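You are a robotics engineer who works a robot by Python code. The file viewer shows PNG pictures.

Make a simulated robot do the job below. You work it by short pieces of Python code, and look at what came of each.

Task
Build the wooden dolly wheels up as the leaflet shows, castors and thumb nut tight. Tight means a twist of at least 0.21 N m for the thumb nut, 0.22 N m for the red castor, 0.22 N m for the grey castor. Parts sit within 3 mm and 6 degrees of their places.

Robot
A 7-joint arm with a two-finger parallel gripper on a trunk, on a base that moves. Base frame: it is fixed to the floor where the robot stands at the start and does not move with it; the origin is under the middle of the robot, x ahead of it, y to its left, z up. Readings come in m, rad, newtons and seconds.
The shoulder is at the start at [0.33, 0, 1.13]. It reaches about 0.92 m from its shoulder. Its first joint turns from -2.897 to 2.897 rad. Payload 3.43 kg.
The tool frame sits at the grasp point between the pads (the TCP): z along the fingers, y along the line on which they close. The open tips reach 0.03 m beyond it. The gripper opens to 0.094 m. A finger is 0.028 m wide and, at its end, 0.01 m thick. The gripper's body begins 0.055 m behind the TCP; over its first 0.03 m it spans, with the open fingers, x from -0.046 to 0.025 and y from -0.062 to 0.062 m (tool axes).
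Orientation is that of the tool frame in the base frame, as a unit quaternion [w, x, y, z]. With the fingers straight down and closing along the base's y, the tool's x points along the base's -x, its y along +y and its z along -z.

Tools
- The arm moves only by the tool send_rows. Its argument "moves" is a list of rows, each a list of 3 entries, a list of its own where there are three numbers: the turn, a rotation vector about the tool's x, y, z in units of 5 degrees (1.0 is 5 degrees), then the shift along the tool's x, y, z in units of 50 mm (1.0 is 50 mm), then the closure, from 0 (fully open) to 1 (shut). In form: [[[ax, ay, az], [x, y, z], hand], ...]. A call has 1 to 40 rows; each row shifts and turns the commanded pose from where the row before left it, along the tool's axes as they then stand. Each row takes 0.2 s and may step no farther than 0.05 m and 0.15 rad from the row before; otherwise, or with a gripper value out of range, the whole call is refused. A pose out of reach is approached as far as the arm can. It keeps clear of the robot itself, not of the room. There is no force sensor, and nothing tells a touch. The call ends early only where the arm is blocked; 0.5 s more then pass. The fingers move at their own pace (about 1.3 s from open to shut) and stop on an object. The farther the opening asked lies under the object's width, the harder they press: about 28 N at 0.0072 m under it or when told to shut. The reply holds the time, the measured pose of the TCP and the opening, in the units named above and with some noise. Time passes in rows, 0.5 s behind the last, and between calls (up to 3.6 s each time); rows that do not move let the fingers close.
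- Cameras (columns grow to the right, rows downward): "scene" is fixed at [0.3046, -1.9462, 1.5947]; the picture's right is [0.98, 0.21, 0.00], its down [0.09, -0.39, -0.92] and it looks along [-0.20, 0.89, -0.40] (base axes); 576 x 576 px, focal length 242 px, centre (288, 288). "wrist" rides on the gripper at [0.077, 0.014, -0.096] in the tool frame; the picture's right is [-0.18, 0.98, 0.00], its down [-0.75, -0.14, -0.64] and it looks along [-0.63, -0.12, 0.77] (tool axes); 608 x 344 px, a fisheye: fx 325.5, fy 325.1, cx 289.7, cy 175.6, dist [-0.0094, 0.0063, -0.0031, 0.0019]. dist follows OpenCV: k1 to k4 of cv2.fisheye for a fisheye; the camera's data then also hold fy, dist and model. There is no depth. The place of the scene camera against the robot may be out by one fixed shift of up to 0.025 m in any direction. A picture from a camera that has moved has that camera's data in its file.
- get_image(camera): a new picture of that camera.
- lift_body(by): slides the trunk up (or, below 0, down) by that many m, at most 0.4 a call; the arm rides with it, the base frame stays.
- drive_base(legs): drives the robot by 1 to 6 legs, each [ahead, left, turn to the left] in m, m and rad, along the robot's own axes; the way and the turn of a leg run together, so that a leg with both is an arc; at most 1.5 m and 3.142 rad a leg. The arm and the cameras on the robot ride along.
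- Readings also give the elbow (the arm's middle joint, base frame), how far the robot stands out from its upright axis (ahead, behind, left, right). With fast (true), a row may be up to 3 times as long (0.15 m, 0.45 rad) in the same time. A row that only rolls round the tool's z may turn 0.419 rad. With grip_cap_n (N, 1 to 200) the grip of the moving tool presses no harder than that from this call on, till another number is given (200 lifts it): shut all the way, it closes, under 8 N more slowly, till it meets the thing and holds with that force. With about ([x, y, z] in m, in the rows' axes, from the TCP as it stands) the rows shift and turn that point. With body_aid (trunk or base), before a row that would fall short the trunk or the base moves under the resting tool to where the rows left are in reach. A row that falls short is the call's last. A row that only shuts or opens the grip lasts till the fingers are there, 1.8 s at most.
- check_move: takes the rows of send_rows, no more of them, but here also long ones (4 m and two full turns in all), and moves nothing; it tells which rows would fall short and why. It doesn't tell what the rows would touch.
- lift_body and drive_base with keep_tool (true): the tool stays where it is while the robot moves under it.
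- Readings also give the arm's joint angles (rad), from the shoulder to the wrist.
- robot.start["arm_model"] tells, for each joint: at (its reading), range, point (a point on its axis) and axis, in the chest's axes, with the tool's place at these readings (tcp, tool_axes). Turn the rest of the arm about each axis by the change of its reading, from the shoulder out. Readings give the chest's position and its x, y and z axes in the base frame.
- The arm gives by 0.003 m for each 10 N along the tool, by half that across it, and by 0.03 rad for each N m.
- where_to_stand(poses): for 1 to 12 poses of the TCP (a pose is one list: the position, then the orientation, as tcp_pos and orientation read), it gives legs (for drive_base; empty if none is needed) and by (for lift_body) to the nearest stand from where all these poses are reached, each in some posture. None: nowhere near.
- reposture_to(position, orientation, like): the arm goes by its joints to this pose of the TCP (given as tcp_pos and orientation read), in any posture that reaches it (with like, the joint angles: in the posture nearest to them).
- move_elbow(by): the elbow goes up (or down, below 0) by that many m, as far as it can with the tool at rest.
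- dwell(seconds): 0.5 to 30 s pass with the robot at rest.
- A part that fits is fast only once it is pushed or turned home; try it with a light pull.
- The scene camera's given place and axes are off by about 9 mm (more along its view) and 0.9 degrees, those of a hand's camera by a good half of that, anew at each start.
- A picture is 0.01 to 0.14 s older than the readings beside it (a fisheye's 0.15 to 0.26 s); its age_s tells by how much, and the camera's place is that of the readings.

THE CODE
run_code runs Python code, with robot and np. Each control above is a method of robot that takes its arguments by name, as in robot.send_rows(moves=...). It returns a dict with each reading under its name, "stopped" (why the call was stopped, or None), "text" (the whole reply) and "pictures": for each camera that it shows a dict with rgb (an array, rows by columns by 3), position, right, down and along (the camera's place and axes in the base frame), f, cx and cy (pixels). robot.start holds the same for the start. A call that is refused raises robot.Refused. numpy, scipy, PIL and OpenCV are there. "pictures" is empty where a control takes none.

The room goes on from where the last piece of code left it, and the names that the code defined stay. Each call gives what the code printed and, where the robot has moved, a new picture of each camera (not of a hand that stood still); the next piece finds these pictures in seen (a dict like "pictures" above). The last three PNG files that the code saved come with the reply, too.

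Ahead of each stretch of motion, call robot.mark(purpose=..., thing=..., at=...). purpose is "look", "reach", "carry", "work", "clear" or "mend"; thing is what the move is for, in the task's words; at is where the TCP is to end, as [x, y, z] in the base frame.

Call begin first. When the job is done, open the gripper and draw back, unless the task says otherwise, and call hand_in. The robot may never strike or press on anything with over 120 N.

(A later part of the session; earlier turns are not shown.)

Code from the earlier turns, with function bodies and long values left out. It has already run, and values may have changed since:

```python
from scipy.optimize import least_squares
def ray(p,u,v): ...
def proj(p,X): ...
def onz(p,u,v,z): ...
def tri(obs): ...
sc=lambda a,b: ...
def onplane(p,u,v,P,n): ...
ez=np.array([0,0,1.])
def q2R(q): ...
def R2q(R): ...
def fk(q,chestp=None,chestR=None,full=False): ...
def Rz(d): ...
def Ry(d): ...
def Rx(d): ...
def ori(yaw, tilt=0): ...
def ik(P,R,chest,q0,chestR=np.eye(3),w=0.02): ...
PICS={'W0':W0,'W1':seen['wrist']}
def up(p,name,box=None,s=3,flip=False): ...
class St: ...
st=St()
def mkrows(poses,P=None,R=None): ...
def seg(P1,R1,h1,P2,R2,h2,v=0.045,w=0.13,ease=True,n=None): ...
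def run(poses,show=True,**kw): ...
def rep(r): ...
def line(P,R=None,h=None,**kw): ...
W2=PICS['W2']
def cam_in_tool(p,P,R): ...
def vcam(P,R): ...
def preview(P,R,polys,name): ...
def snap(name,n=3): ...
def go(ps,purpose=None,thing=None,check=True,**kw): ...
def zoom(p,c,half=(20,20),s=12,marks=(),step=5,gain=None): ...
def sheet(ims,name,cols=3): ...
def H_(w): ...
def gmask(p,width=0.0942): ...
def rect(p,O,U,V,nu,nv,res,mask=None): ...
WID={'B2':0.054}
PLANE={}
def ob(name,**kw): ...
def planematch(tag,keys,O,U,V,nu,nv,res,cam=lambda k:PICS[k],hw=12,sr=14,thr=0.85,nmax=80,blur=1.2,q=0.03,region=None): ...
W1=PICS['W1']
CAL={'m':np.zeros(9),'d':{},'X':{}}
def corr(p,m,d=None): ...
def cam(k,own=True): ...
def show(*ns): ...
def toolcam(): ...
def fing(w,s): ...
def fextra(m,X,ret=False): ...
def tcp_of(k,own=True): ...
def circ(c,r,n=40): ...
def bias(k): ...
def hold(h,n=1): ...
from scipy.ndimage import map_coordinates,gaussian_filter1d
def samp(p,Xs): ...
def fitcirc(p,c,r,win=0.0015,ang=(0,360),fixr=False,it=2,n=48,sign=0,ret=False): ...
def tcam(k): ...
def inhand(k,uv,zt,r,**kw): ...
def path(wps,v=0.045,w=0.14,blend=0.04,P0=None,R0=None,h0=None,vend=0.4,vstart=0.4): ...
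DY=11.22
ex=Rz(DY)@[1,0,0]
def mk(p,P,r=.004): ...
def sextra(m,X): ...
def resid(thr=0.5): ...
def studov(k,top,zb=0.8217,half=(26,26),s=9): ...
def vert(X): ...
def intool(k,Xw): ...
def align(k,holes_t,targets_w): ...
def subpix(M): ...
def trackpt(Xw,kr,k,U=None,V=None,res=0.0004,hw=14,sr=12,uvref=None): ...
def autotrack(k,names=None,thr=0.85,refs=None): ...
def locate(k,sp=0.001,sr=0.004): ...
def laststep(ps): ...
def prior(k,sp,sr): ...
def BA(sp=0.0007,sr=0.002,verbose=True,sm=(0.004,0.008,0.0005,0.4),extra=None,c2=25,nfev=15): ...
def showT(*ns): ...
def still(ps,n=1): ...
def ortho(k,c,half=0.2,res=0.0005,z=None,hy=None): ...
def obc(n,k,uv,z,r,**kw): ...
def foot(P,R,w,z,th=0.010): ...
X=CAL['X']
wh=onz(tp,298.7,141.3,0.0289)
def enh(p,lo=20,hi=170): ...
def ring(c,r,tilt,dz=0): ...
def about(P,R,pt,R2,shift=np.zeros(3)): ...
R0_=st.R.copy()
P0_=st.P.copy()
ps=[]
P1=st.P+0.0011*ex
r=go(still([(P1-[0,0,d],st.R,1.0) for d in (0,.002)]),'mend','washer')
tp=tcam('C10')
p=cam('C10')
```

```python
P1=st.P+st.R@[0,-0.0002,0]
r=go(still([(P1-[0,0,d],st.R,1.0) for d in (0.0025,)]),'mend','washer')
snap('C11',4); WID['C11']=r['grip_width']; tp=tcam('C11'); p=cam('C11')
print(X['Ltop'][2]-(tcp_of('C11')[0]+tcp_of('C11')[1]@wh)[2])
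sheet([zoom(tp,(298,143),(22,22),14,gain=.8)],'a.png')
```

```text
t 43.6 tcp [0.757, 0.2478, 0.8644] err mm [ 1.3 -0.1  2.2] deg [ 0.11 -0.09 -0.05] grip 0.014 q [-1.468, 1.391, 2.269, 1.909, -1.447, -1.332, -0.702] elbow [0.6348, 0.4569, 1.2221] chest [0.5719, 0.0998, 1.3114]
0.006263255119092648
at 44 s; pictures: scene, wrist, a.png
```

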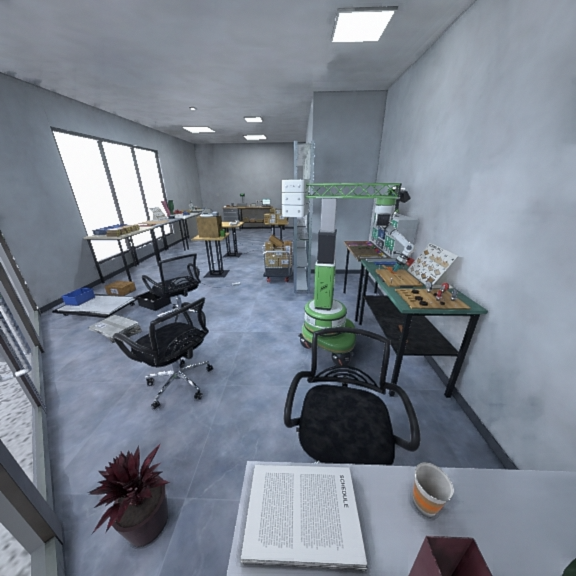

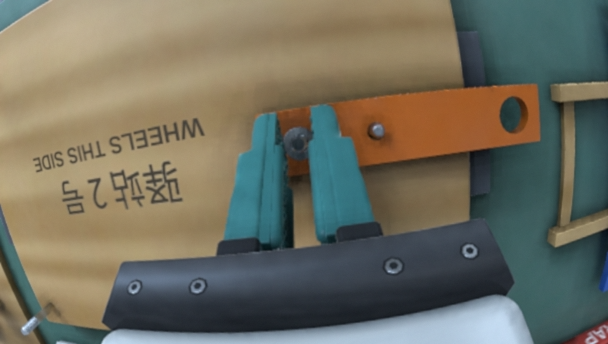

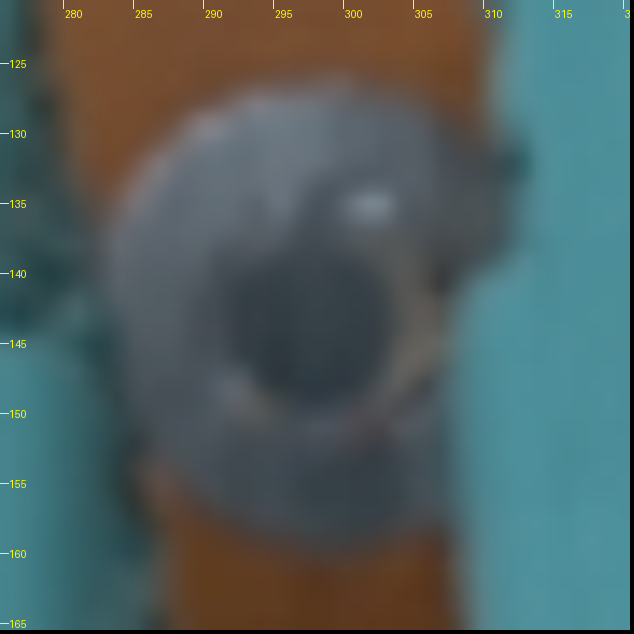

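```python
r=go(hold(H_(0.026),2),'clear','washer',check=False)
snap('C12',4); WID['C12']=r['grip_width']; p=cam('C12')
c=np.r_[X['Ltop'][:2],0.8321]
sheet([zoom(p,(298,143),(26,26),12,gain=.8),zoom(p,(298,143),(26,26),12,[proj(p,circ(c,.008)),proj(p,circ(X['Ltop'],.003))],gain=.8)],'a.png')
```

```text
t 44.6 tcp [0.756, 0.2484, 0.8634] err mm [0.3 0.5 1.2] deg [ 0.11 -0.09 -0.05] grip 0.0259 q [-1.47, 1.389, 2.271, 1.909, -1.445, -1.332, -0.703] elbow [0.6348, 0.4569, 1.2221] chest [0.5718, 0.0999, 1.3114]
at 45 s; pictures: scene, wrist, a.png
```

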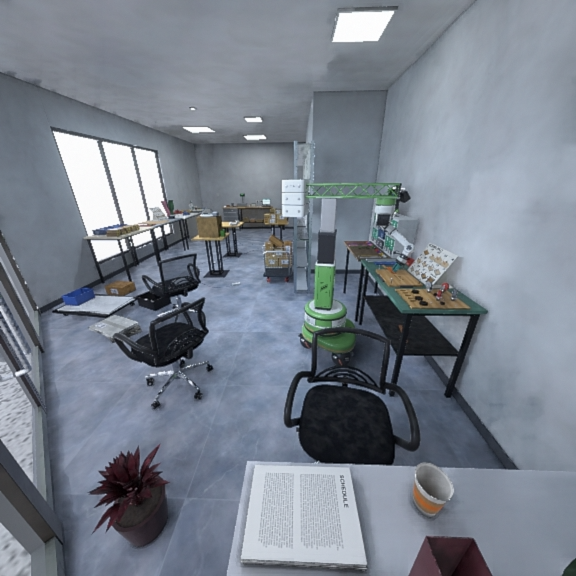

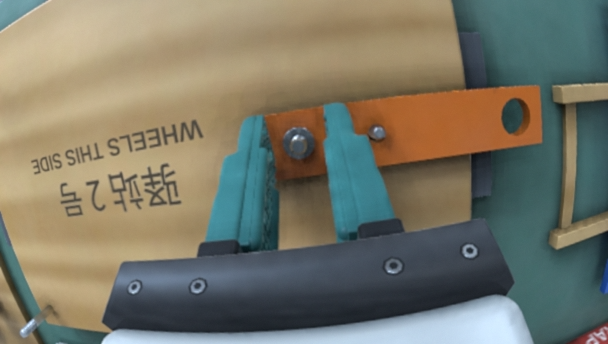

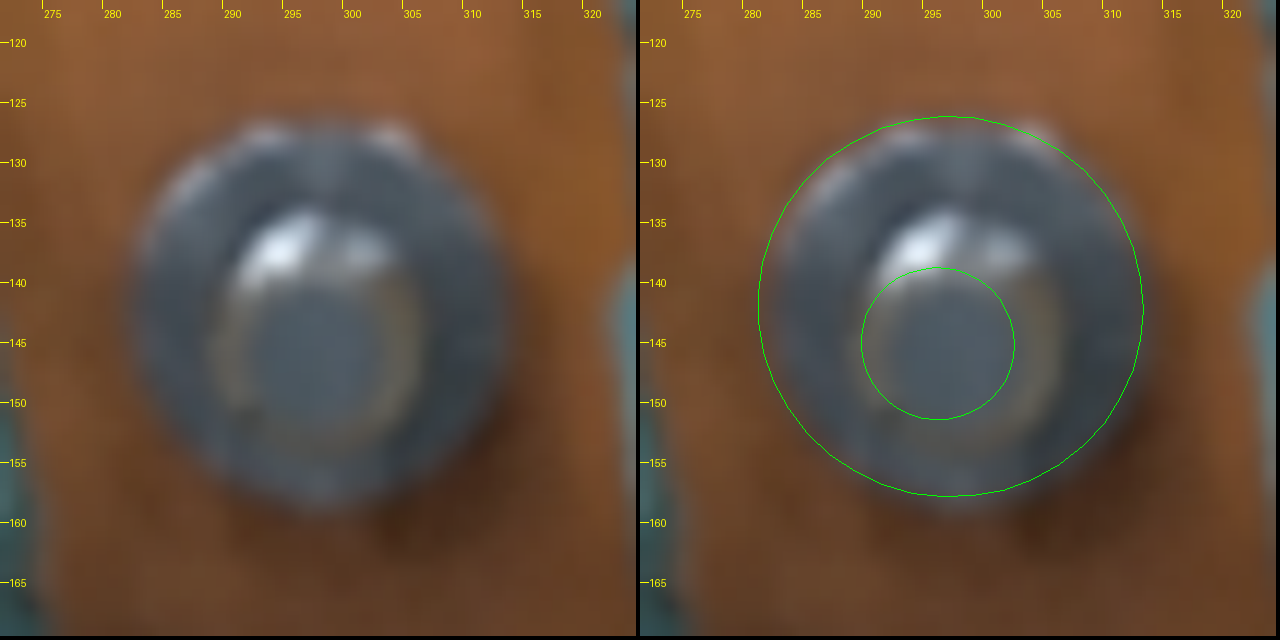

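```python
sheet([zoom(W2,(100,85),(48,40),7,step=10),zoom(W1,(290,225),(48,40),7,step=10),zoom(W2,(255,65),(48,40),7,step=10),zoom(PICS['C1'],(555,230),(48,50),7,step=10),zoom(W2,(250,148),(48,40),7,step=10),zoom(PICS['L1'],(40,110),(48,50),7,step=10)],'a.png',2)
```

```text
at 45 s; pictures: none, as the robot has not moved
```

View /workdir/runs/start0/a.png

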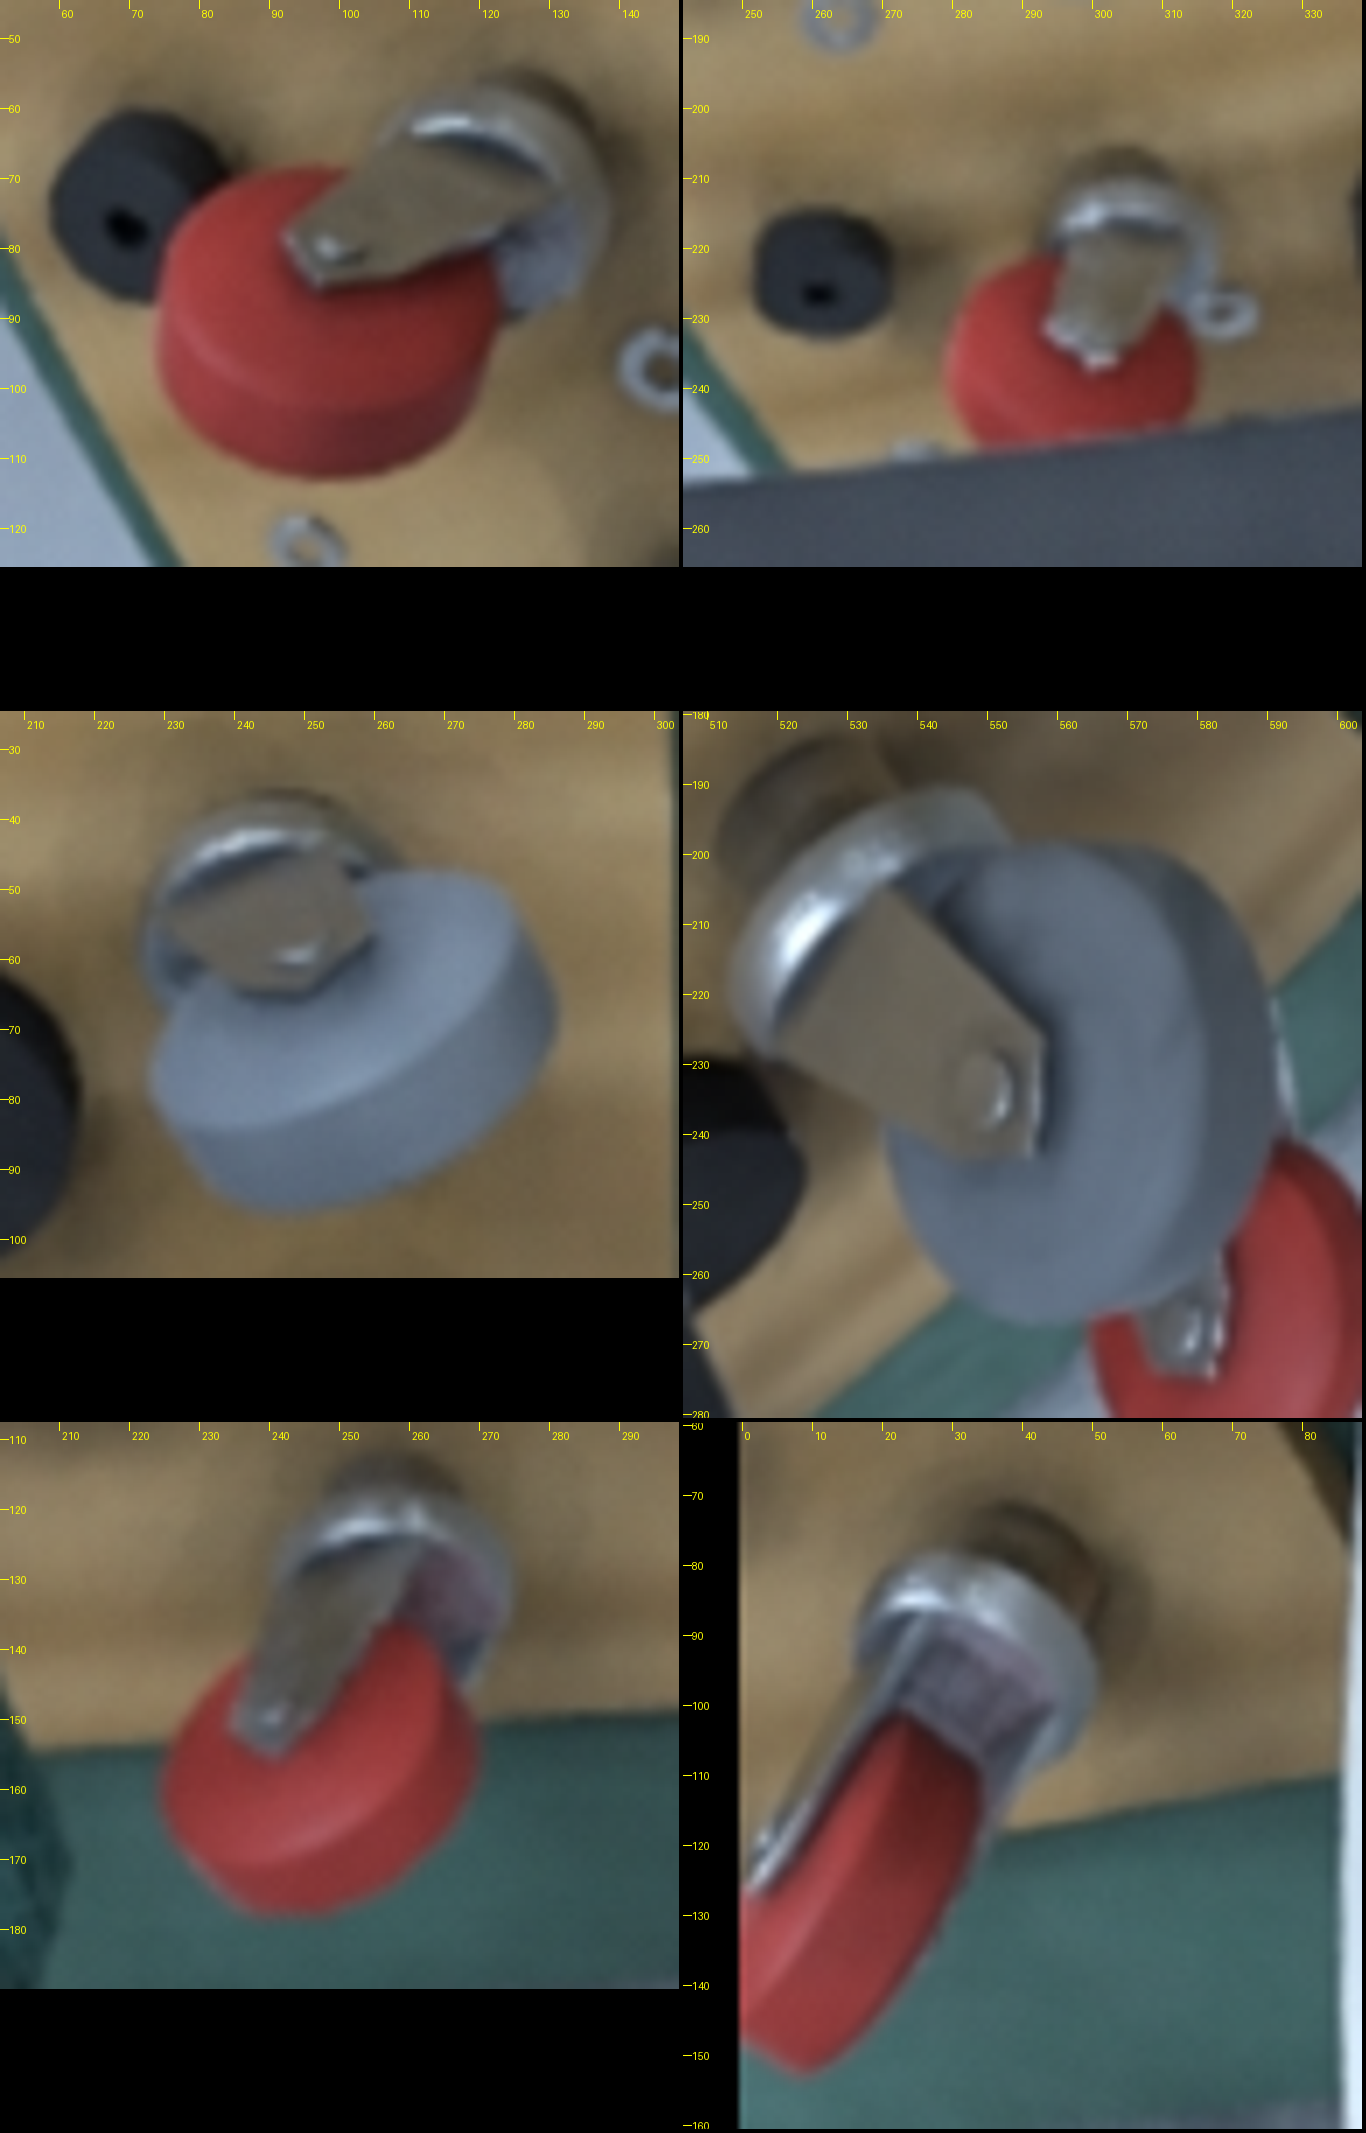

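```python
from scipy.spatial import ConvexHull
ZT=0.8098
tt=np.linspace(0,2*np.pi,48,endpoint=False)
def cyl(c,ax,r,h):
    ax=np.array(ax,float); u=np.cross(ax,[0.3,0.1,1] if abs(ax[2])<.9 else [1,0,0]); u/=np.linalg.norm(u); v=np.cross(ax,u)
    ring_=r*(np.outer(np.cos(tt),u)+np.outer(np.sin(tt),v)); return np.r_[c+ring_+ax*h/2,c+ring_-ax*h/2]
def hull(p,Xs):
    uv=proj(p,Xs); h=ConvexHull(uv); return uv[np.r_[h.vertices,h.vertices[0]]],h.equations
def hd(p,Xs,pts): eq=hull(p,Xs)[1]; return (np.array(pts,float)@eq[:,:2].T+eq[:,2]).max(1)
GEO=dict(wr=.025,ww=.018,wh=.058,tr=.012,dr=.019,d0=.014,d1=.024,nr=.013,ry=.014)
def castor(x,y,a,g=None,z=ZT):
    g=g or GEO; B=np.array([x,y,z]); t=np.array([np.cos(a),np.sin(a),0]); n=np.array([-t[1],t[0],0]); W=B+g['tr']*t+g['wh']*ez
    return dict(wheel=cyl(W,n,g['wr'],g['ww']),disc=cyl(B+ez*(g['d0']+g['d1'])/2,ez,g['dr'],g['d1']-g['d0']),nut=cyl(B+ez*g['d0']/2,ez,g['nr'],g['d0']),riv=np.array([W+n*g['ry'],W-n*g['ry']]))
SIL=[('G1','W2','wheel',[(228,77),(231,86),(238,94),(247,96.5),(260,94),(273,88),(282,79),(286,68),(283,58),(278,50),(270,47.3)]),
('G1','C1','wheel',[(535.5,240),(538,252),(546,263),(557,267),(570,265),(581,258),(588,246),(591,230),(590,217),(585,207),(575,200),(562,198)]),
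('G1','W2','disc',[(226,58),(229,47),(236,40),(256,40),(262,46),(228,65)]),('G1','C1','disc',[(513,217),(515,208),(524,198),(535,192),(545,190),(551,195),(517,228)]),
('G1','C1','nut',[(511,198),(515,189),(523,184),(531,183)]),
('R2','W2','wheel',[(224.7,161),(228,150),(235,143),(228,170),(236,176),(245,178),(256,175),(265,168),(270,157),(268,147)]),
('R2','L1','wheel',[(9,152.5),(18,147),(26,135),(32,121),(34,111),(0,148)]),('R2','L1','disc',[(16,91),(20,82),(29,78),(40,81),(48,88),(51,97),(47,106)]),
('R2','L1','nut',[(33,73),(39,71),(47,74),(52,83)]),('R2','W2','disc',[(240,133),(244,123),(251,118.5),(260,117.5),(269,121),(274.7,131),(272,141)]),
('R1','W2','wheel',[(74,93),(76,80),(84,71),(96,68.3),(77,104),(86,111),(98,113),(110,110),(119,102),(123,90)]),
('R1','W1','wheel',[(279,238),(282,228),(290,222),(282,246),(315,238),(313,230),(313,245)]),
('R1','W2','disc',[(106,64),(112,59),(121,57),(131,61),(137,69),(138.5,77),(135,85),(127,90)]),('R1','W1','disc',[(293,220),(296,213),(305,210),(313,213),(318,221),(316,227)]),
('R1','W1','nut',[(298,208),(304,205.5),(310,208)]),('R1','W2','nut',[(126,54.5),(132,57),(136,63)])]
RIV=[('G1','W2',(248.5,58.5)),('G1','C1',(549.5,233)),('R2','W2',(240,150)),('R2','C1',(578,269)),('R1','W2',(99,79.5)),('R1','W1',(298,234.5))]
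for n in ('G1','R2','R1'): print(n,tri([(cam(k),*uv) for m,k,uv in RIV if m==n]))
CS={'G1':[0.945,-0.095,1.8],'R2':[1.04,-0.085,-1.0],'R1':[0.972,-0.238,-0.5]}
def fitcast(names):
    gk=list(GEO); g0=np.array([GEO[k] for k in gk]); cams={k:cam(k) for k in {s[1] for s in SIL}|{s[1] for s in RIV}}
    def f(x):
        g=dict(zip(gk,x[:len(gk)])); M={n:castor(*x[len(gk)+3*i:len(gk)+3*i+3],g) for i,n in enumerate(names)}
        out=[hd(cams[k],M[n][part],pts) for n,k,part,pts in SIL if n in M]
        for n,k,uv in RIV:
            if n in M: d=proj(cams[k],M[n]['riv'])-uv; out.append(d[np.linalg.norm(d,axis=1).argmin()])
        out.append((x[:len(gk)]-g0)/0.01); return np.concatenate(out)
    s=least_squares(f,np.r_[g0,np.concatenate([CS[n] for n in names])],loss='soft_l1',x_scale=np.r_[[.001]*len(gk),[.001,.001,.05]*len(names)])
    GEO.update(zip(gk,s.x[:len(gk)]))
    for i,n in enumerate(names): CS[n]=s.x[len(gk)+3*i:len(gk)+3*i+3]
    print({k:round(v*1e3,1) for k,v in GEO.items()},{n:(CS[n][:2],round(np.degrees(CS[n][2]),1)) for n in names},'rms',np.sqrt(np.mean(s.fun**2)).round(2))
fitcast(['G1','R2','R1'])
def castov(k,n,half=(48,45),s=5,z=ZT,c=None):
    p=cam(k); M=castor(*(CS[n] if c is None else c),z=z); return zoom(p,proj(p,(M['wheel'].mean(0)+M['nut'].mean(0))/2)[0],half,s,[hull(p,M[q])[0] for q in('wheel','disc','nut')]+list(proj(p,M['riv'])),step=10)
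sheet([castov('W2','R1'),castov('W1','R1'),castov('W2','G1'),castov('C1','G1'),castov('W2','R2'),castov('L1','R2')],'a.png',3)
```

```text
G1 (array([ 0.9232, -0.1057,  0.8633]), [array([0.2, 0. ]), array([-0.2,  0.1])])
R2 (array([ 1.0355, -0.1086,  0.8651]), [array([0.3, 0.1]), array([-0.3,  0.2])])
R1 (array([ 0.9467, -0.2481,  0.8686]), [array([-1.4,  1.9]), array([ 0.7, -1.4])])
{'wr': np.float64(24.6), 'ww': np.float64(15.0), 'wh': np.float64(54.5), 'tr': np.float64(12.4), 'dr': np.float64(19.3), 'd0': np.float64(16.4), 'd1': np.float64(24.1), 'nr': np.float64(12.8), 'ry': np.float64(14.1)} {'G1': (array([ 0.941 , -0.1086]), np.float64(120.5)), 'R2': (array([ 1.0402, -0.0902]), np.float64(-57.6)), 'R1': (array([ 0.9654, -0.2416]), np.float64(-113.7))} rms 0.65
at 45 s; pictures: a.png
```

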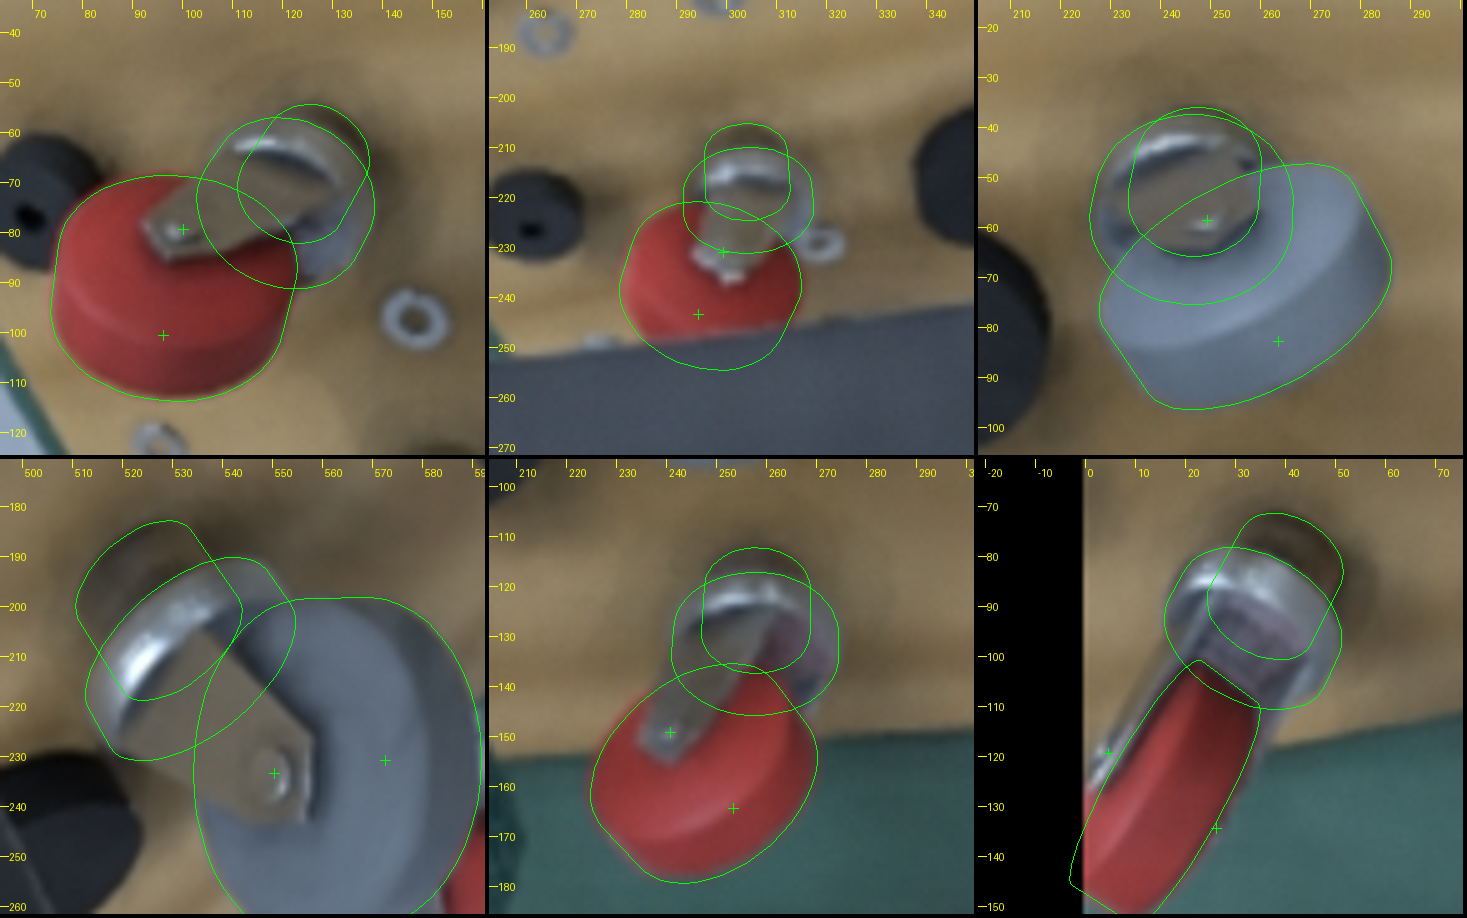

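```python
Rn_=ori(DY-90); nut=X['nut'].copy(); b0=np.array([0.002,0.0005,0.0015])
pre=np.r_[nut[:2],0.895]-b0
ps=path([(st.P+[0,0,0.06],ori(DY,-18),None),([0.85,0.0,0.95],ori(-35),H_(0.046)),(np.r_[pre[:2],0.95],Rn_,None),(pre,Rn_,None)],blend=0.03)
r=go(still(ps),'reach','thumb nut')
up(snap('N1'),'a.png',s=3); WID['N1']=r['grip_width']
```

```text
t 48.9 tcp [0.9658, -0.3068, 0.8956] err mm [0.8 2.1 2.1] deg [0.07 0.09 0.06] grip 0.0463 q [0.164, 1.253, 1.691, 1.098, -1.335, -1.325, 0.065] elbow [0.91, 0.0051, 1.1882] chest [0.572, 0.1009, 1.3093]
at 49 s; pictures: scene, wrist, a.png
```

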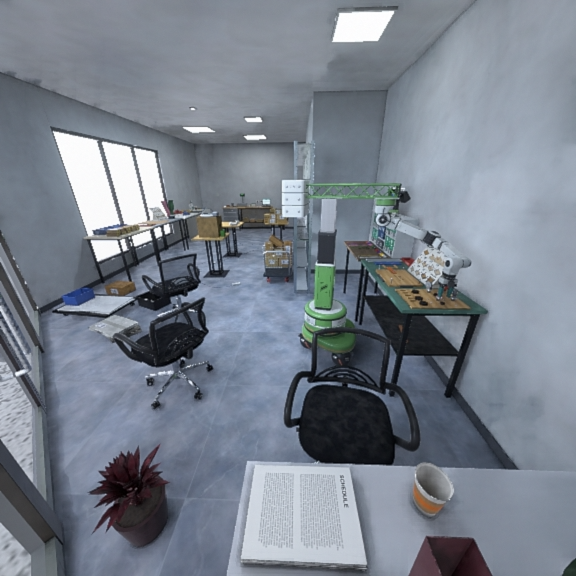

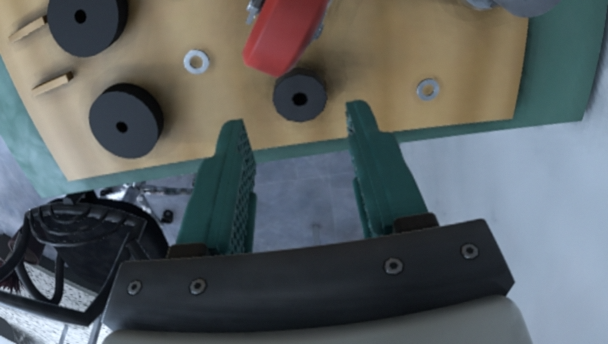

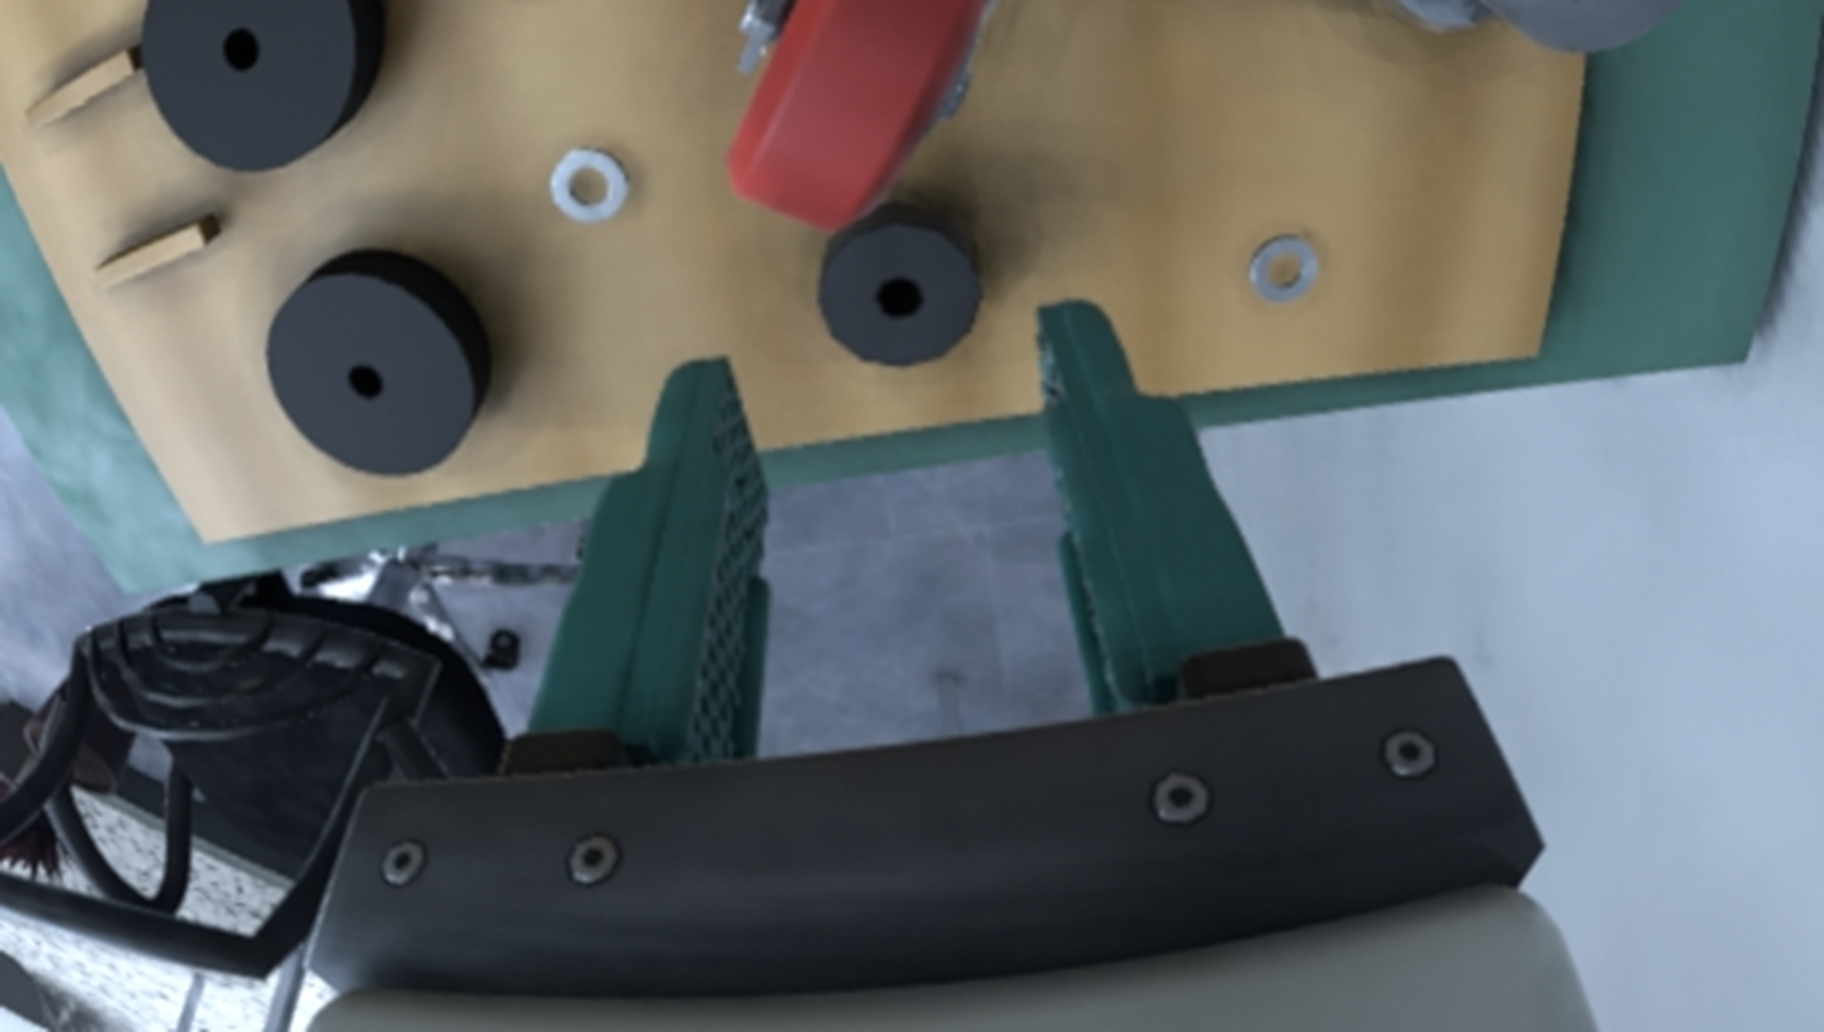

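```python
obc('nut','N1',(299.5,98.7),.829,.004,win=.002); obc('w3','N1',(196.3,61.5),.8114,.008); obc('w5','N1',(427.7,89),.8114,.008); obc('w5','W2',(95.7,123),.8114,.008); PLANE['w5']='wash'
obc('d3','N1',(121.3,127),.8234,.0044,win=.002); obc('d2','N1',(79.7,16.3),.8234,.0044,win=.002); obc('d2','W1',(283.7,150.6),.8234,.0044,win=.002); obc('d3','W1',(226.3,166.8),.8234,.0044,win=.002)
PLANE['d2']=PLANE['d3']='disc'
BA(extra=vert,verbose=False); X=CAL['X']; resid(0.7); print(CAL['m'],CAL['d']['N1'],bias('N1')); showT('nut','w1','w2','w3','w4','w5','d1','d2','d3','d4')
p=cam('N1'); o=fitcirc(p,X['nut'],.015,win=.002,ang=(-170,20)); print(o, fitcirc(p,X['d3'],.025,win=.003,ang=(150,300)))
q_=enh(p,10,110)
sheet([zoom(q_,(299,97),(32,32),10,[proj(p,circ(X['nut'],.015)),proj(p,circ(np.r_[X['nut'][:2],ZT],.015))]),zoom(q_,(125,122),(42,42),8,[proj(p,circ(X['d3'],.025)),proj(p,circ(np.r_[X['d3'][:2],ZT],.025))])],'a.png')
```

```text
nut N1 [ 0.97   -0.3079  0.829 ] 8.35 0.1 [299.423   98.8027]
w3 N1 [ 0.9067 -0.2902  0.8114] 15.81 0.05 [195.5088  61.7244]
w5 N1 [ 1.0558 -0.3051  0.8114] 15.88 0.1 [427.9217  89.7358]
w5 W2 [ 1.052  -0.3035  0.8114] 14.61 0.13 [ 96.3457 122.3746]
d3 N1 [ 0.8505 -0.3281  0.8234] 8.5 0.06 [121.3789 126.6719]
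d2 N1 [ 0.8391 -0.2486  0.8234] 8.76 0.04 [79.8719 16.1149]
d2 W1 [ 0.8389 -0.2485  0.8234] 8.3 0.13 [283.6094 150.3614]
d3 W1 [ 0.8501 -0.3281  0.8234] 7.6 0.11 [226.0048 166.5956]
FRtop B1 [-0.45  0.56]
FRbase B1 [ 0.84 -0.67]
w5 W2 [-0.53  0.58]
[ 0.0063 -0.0036 -0.0058 -0.0072  0.0024 -0.0084 -0.0001  0.0728  0.1226] [-0.0005 -0.0001 -0.0004  0.      0.0006  0.0002] [0.0024 0.     0.0024]
nut [ 0.9695 -0.3089  0.8277] [ 218.4 -342.5  -36.6] [0.7 0.7 1.2]
w1 [ 0.7393 -0.1521  0.811 ] [  23.2 -144.   -53.2] [0.5 0.5 1.1]
w2 [ 0.8999 -0.2393  0.8109] [ 163.7 -260.8  -53.4] [0.7 0.6 1.2]
w3 [ 0.9062 -0.2905  0.811 ] [ 160.  -312.2  -53.3] [0.6 0.6 1.1]
w4 [ 1.0123 -0.2242  0.8109] [ 276.9 -267.8  -53.3] [1.  0.6 1.2]
w5 [ 1.0552 -0.3052  0.8107] [ 303.3 -355.7  -53.5] [1.  0.8 1.2]
d1 [ 0.8418 -0.1366  0.8236] [ 126.7 -148.7  -40.6] [0.7 0.5 1.1]
d2 [ 0.8391 -0.2489  0.8237] [ 102.3 -258.3  -40.5] [0.6 0.5 1. ]
d3 [ 0.8504 -0.3282  0.8237] [  97.9 -338.3  -40.5] [0.6 0.7 1.1]
d4 [ 0.985  -0.1651  0.8236] [ 261.7 -204.5  -40.6] [0.9 0.5 1.1]
(array([ 0.9696, -0.3086,  0.8277]), np.float64(0.01553377944349651), 0.09111177366269424) (array([ 0.8504, -0.3282,  0.8237]), np.float64(0.02674836451646315), 0.07508684496119597)
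at 49 s; pictures: a.png
```

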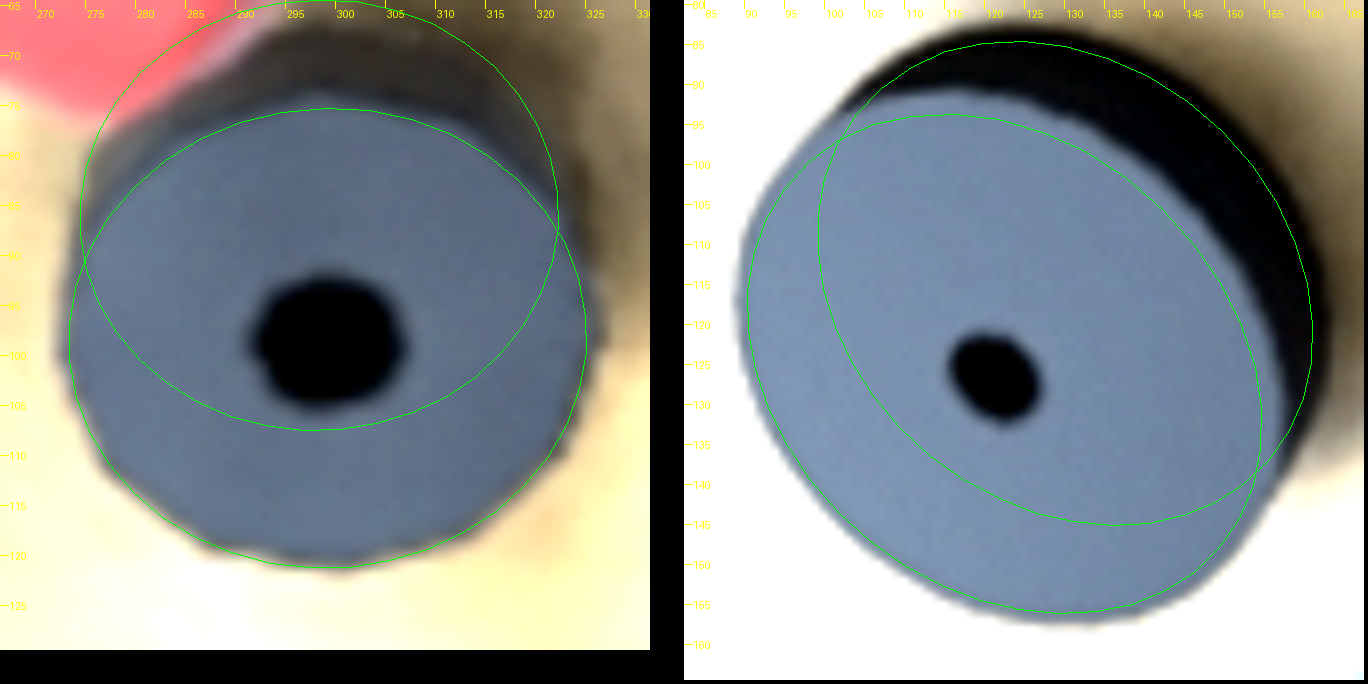

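```python
def polyphase(p,c,r,N=12,ang=(0,360)):
    t=np.radians(np.arange(ang[0],ang[1],2.)); D=np.stack([np.cos(t),np.sin(t),0*t],1); rr=np.linspace(r-.002,r+.002,41)
    S=samp(p,c+rr[None,:,None]*D[:,None,:]); g=np.linalg.norm(np.gradient(gaussian_filter1d(S,1.5,axis=1),axis=1),axis=2)**3
    e_=(g*rr).sum(1)/g.sum(1); A=np.stack([np.ones_like(t),np.cos(t),np.sin(t),np.cos(N*t),np.sin(N*t)],1); c_=np.linalg.lstsq(A,e_,rcond=None)[0]
    return np.degrees(np.arctan2(c_[4],c_[3]))/N,np.hypot(c_[3],c_[4])*1e3,c_[0]
ph=polyphase(cam('N1'),X['nut'],.0155,ang=(-170,20)); print(ph)
yaw0=DY-90; yaw=yaw0+((ph[0]+15-yaw0+15)%30-15); print(yaw0,yaw)
Rg=ori(yaw); Pg=np.r_[X['nut'][:2],0.8096+0.003+0.0297]-bias('N1')
ps=path([(st.P+(Pg-st.P)*[1,1,.45],Rg,None),(Pg,Rg,None)],v=0.025)
r=go(ps+[(Pg,Rg,1.0)],'reach','thumb nut',grip_cap_n=200)
snap('N2'); WID['N2']=r['grip_width']; tp=tcam('N2')
o=inhand('N2',(299,151),0.015,.0042,win=.002); print(o)
sheet([zoom(enh(tp,5,120),(299,148),(45,40),9,[proj(tp,circ(o[0],o[1])),proj(tp,circ(o[0],.0155))])],'a.png')
```

```text
(np.float64(4.176941036838749), np.float64(0.19900273840479385), np.float64(0.01567177940785989))
-78.78 -70.82305896316126
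t 51.1 tcp [0.9683, -0.3079, 0.8415] err mm [1.2 1.  1.6] deg [-0.03  0.16  0.2 ] grip 0.0308 q [0.209, 1.171, 1.703, 0.962, -1.307, -1.243, -0.009] elbow [0.8938, -0.0083, 1.1637] chest [0.5725, 0.1019, 1.3104]
(array([-0.0014,  0.0002,  0.015 ]), np.float64(0.0032873745636687575), 0.14150497237314769)
at 51 s; pictures: scene, wrist, a.png
```

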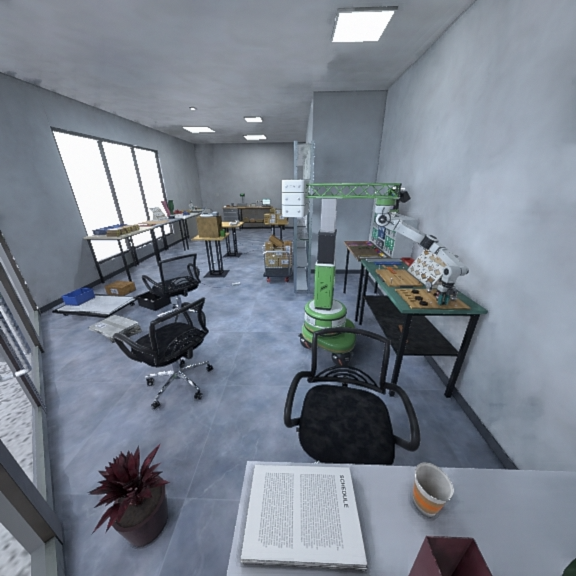

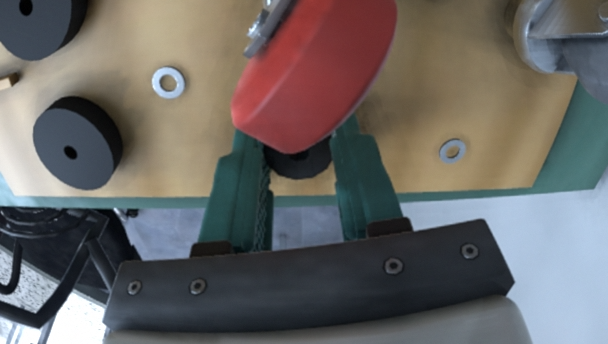

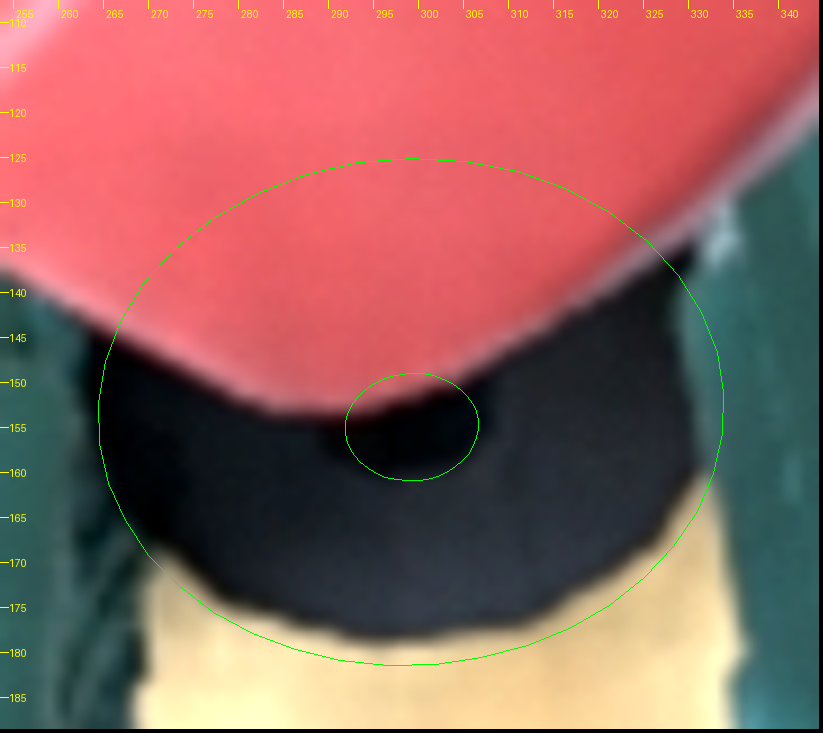

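```python
R1=ori(116); b0=np.array([0.0025,0.001,0.0015])
T=X['Ltop']+[0,0,0.033+0.042]-b0
ps=path([(st.P+[0,0,0.125],None,None),([0.87,0.0,0.97],ori(10),None),(T+[0,0,0.035],R1,None),(T,R1,None)],blend=0.025,w=0.145)
print(len(ps))
r=go(still(ps),'carry','thumb nut')
up(snap('N3'),'a.png',s=3); WID['N3']=r['grip_width']
```

```text
28
t 57.1 tcp [0.749, 0.2457, 0.9172] err mm [2.  0.1 2.1] deg [ 0.    0.   -0.11] grip 0.0308 q [-1.937, 1.234, 2.049, 2.337, -1.0, -1.487, -2.531] elbow [0.4776, 0.4342, 1.1685] chest [0.5719, 0.1006, 1.3095]
at 57 s; pictures: scene, wrist, a.png
```

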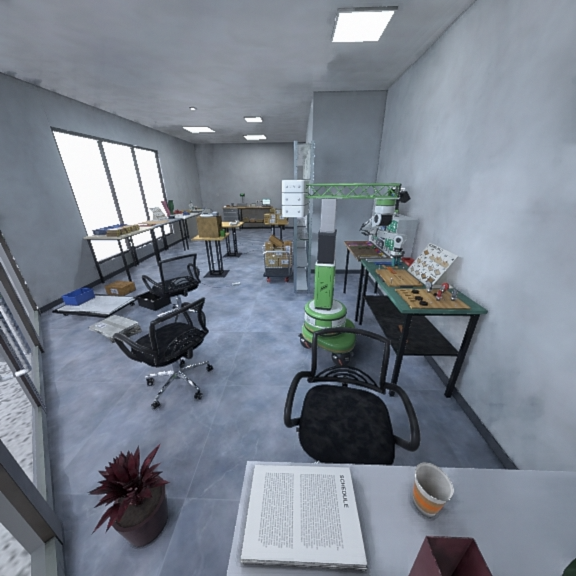

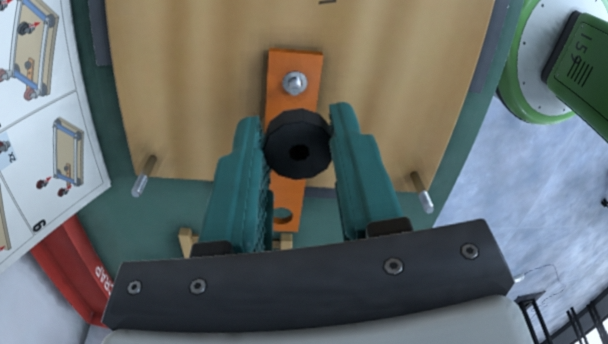

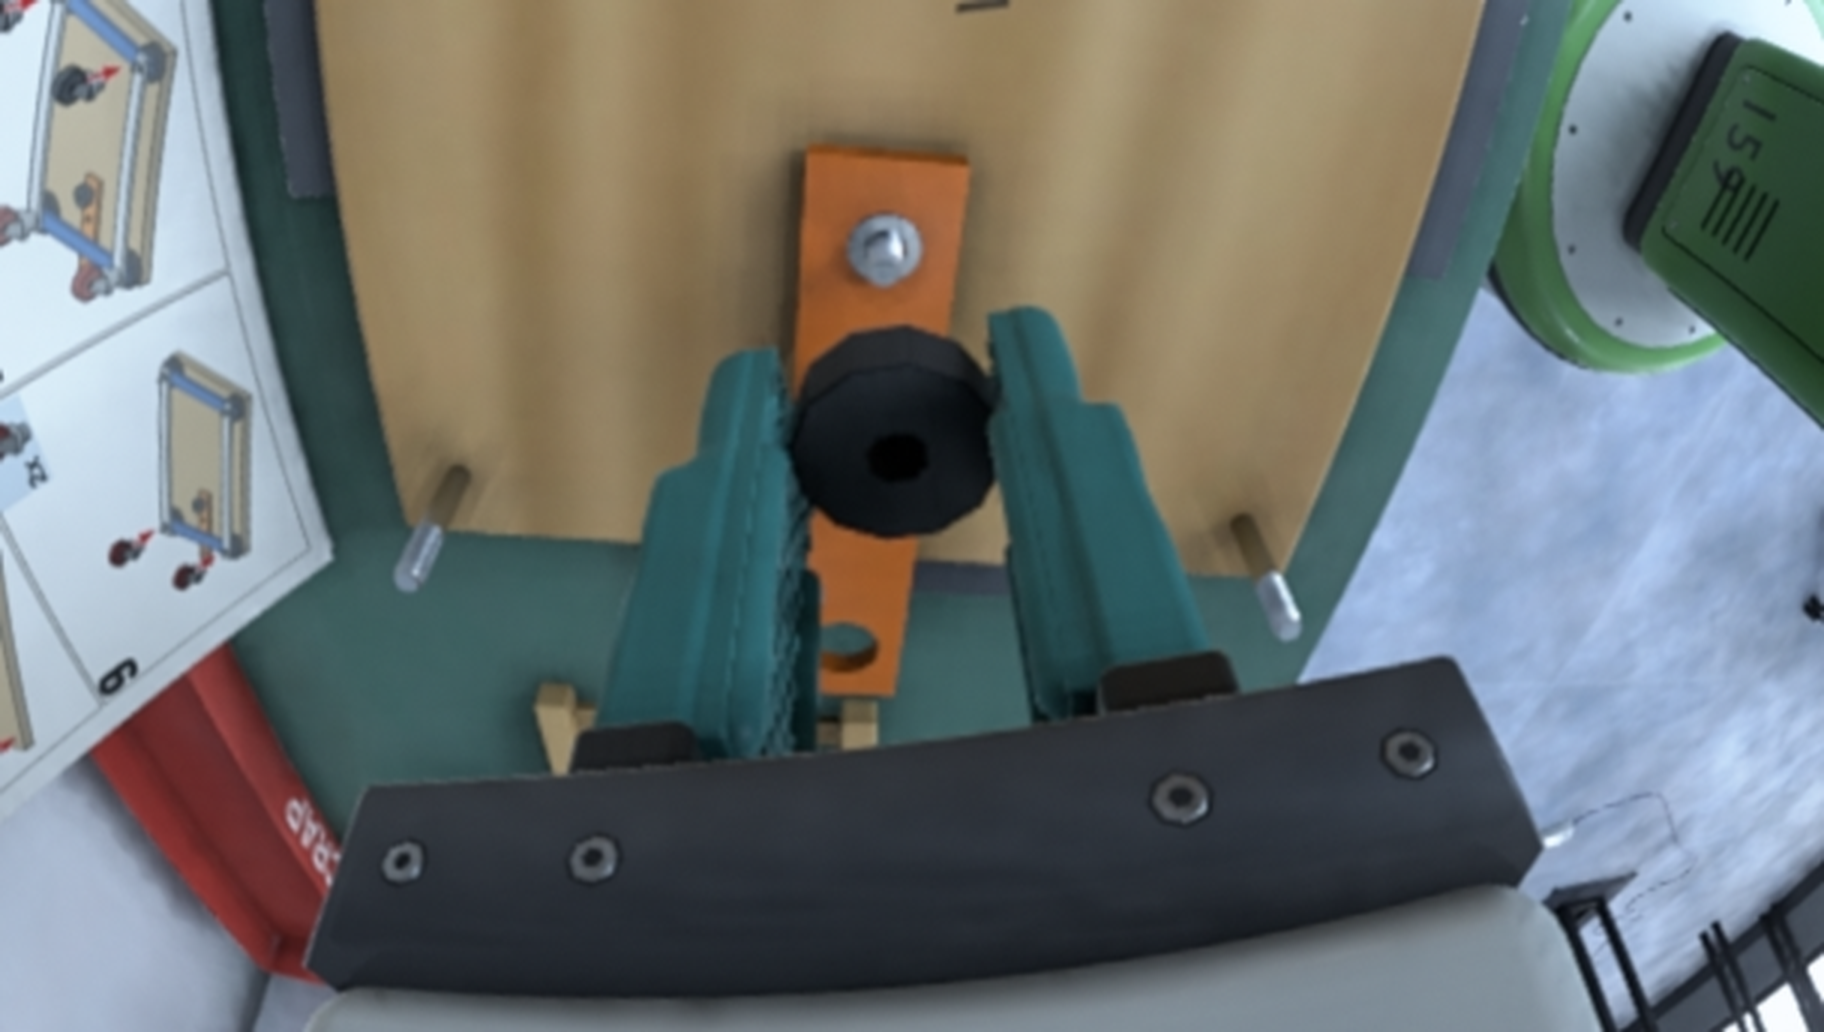

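```python
p=cam('N3'); tp=tcam('N3')
for zt in (0.013,0.015,0.017):
    o=inhand('N3',(299,152),zt,.0042,win=.002); o2=fitcirc(tp,o[0],.0157,win=.0015,ang=(130,230),fixr=True); o3=fitcirc(tp,o[0]+[0,0,.018],.0157,win=.002,ang=(-50,50),fixr=True); print(zt,o[0],round(o[1]*2e3,2),o2[0],o3[0])
ww=fitcirc(p,np.r_[X['Ltop'][:2],.8315],.008); print(ww,X['Ltop'])
sheet([zoom(p,(294,84),(16,16),14,mk(p,X['Ltop'],.003)),studov('N3',X['FLtop'],half=(16,26),s=12),studov('N3',X['NLtop'],half=(16,26),s=12)],'a.png',3)
```

```text
0.013 [0.0016 0.0004 0.013 ] 8.71 [0.0021 0.0004 0.013 ] [-0.0015  0.001   0.031 ]
0.015 [0.0001 0.0003 0.015 ] 8.86 [0.0004 0.0002 0.015 ] [-0.0031 -0.0002  0.033 ]
0.017 [-0.0013  0.0001  0.017 ] 9.01 [-0.0013  0.0001  0.017 ] [-0.0041 -0.0004  0.035 ]
(array([0.75  , 0.2456, 0.8315]), np.float64(0.006651240277969087), 0.31404350402576264) [0.7495 0.2466 0.8416]
at 57 s; pictures: a.png
```

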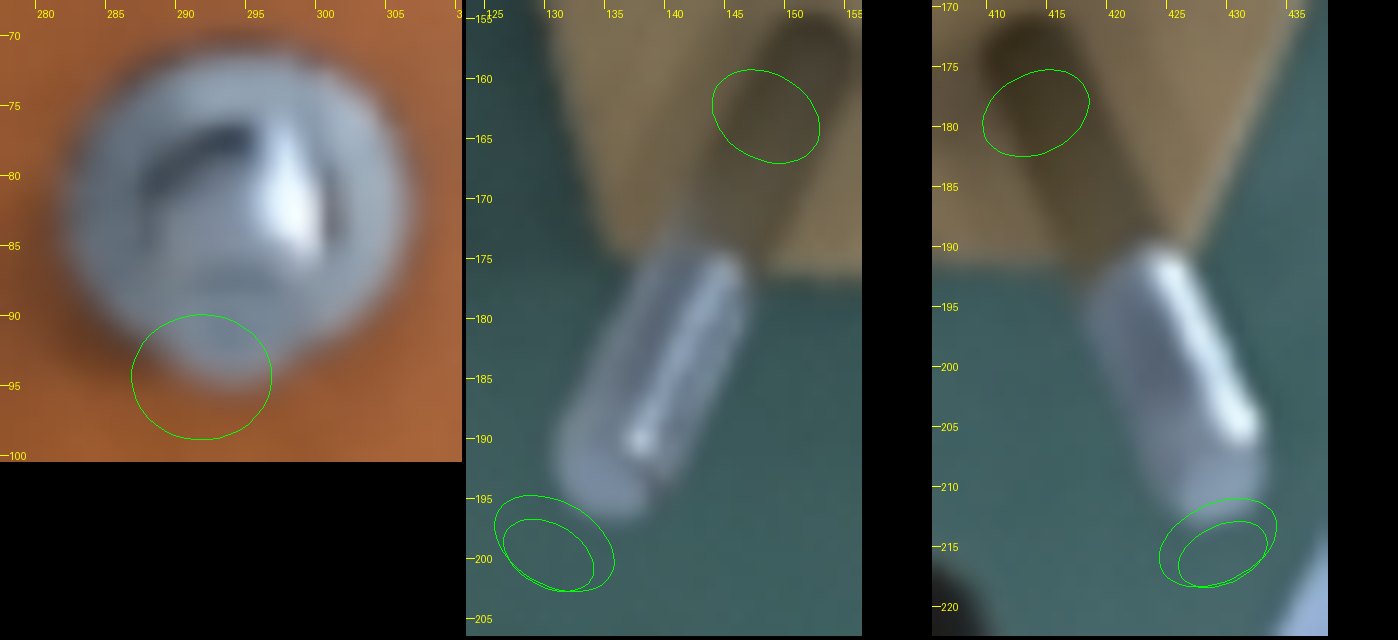

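```python
ob('Ltop',N3=(294,91.3)); ob('FLbase',N3=(152,158)); ob('FLtop',N3=(135,194)); ob('NLbase',N3=(413.2,174.3)); ob('NLtop',N3=(428.9,210.3))
locate('N3',sp=0.003); print(autotrack('N3',['leaf'])); locate('N3',sp=0.003); print(PICS['N3']['age_s'])
o=inhand('N3',(299,152),.015,.0042,win=.002); c=o[0]
sheet([zoom(enh(tp,5,120),(298,143),(40,40),10,[proj(tp,circ(c,.0158)),proj(tp,circ(c+[0,0,.018],.0158)),proj(tp,circ(c+[0,0,.014],.0158))])],'a.png')
```

```text
N3 5 med 0.3 bad [] d [ 1.43 -0.26  5.89] [0.28 0.01 0.08] bias [ 2.06 -0.26  8.23] [ 0.22 -0.01  0.08]
['leaf0', 'leaf1', 'leaf2', 'leaf3', 'leaf4', 'leaf6', 'leaf52', 'leaf59']
N3 13 med 0.18 bad [] d [1.43 0.07 6.52] [-0.06 -0.08  0.11] bias [2.06 0.07 8.86] [-0.12 -0.1   0.11]
0.238
at 57 s; pictures: a.png
```

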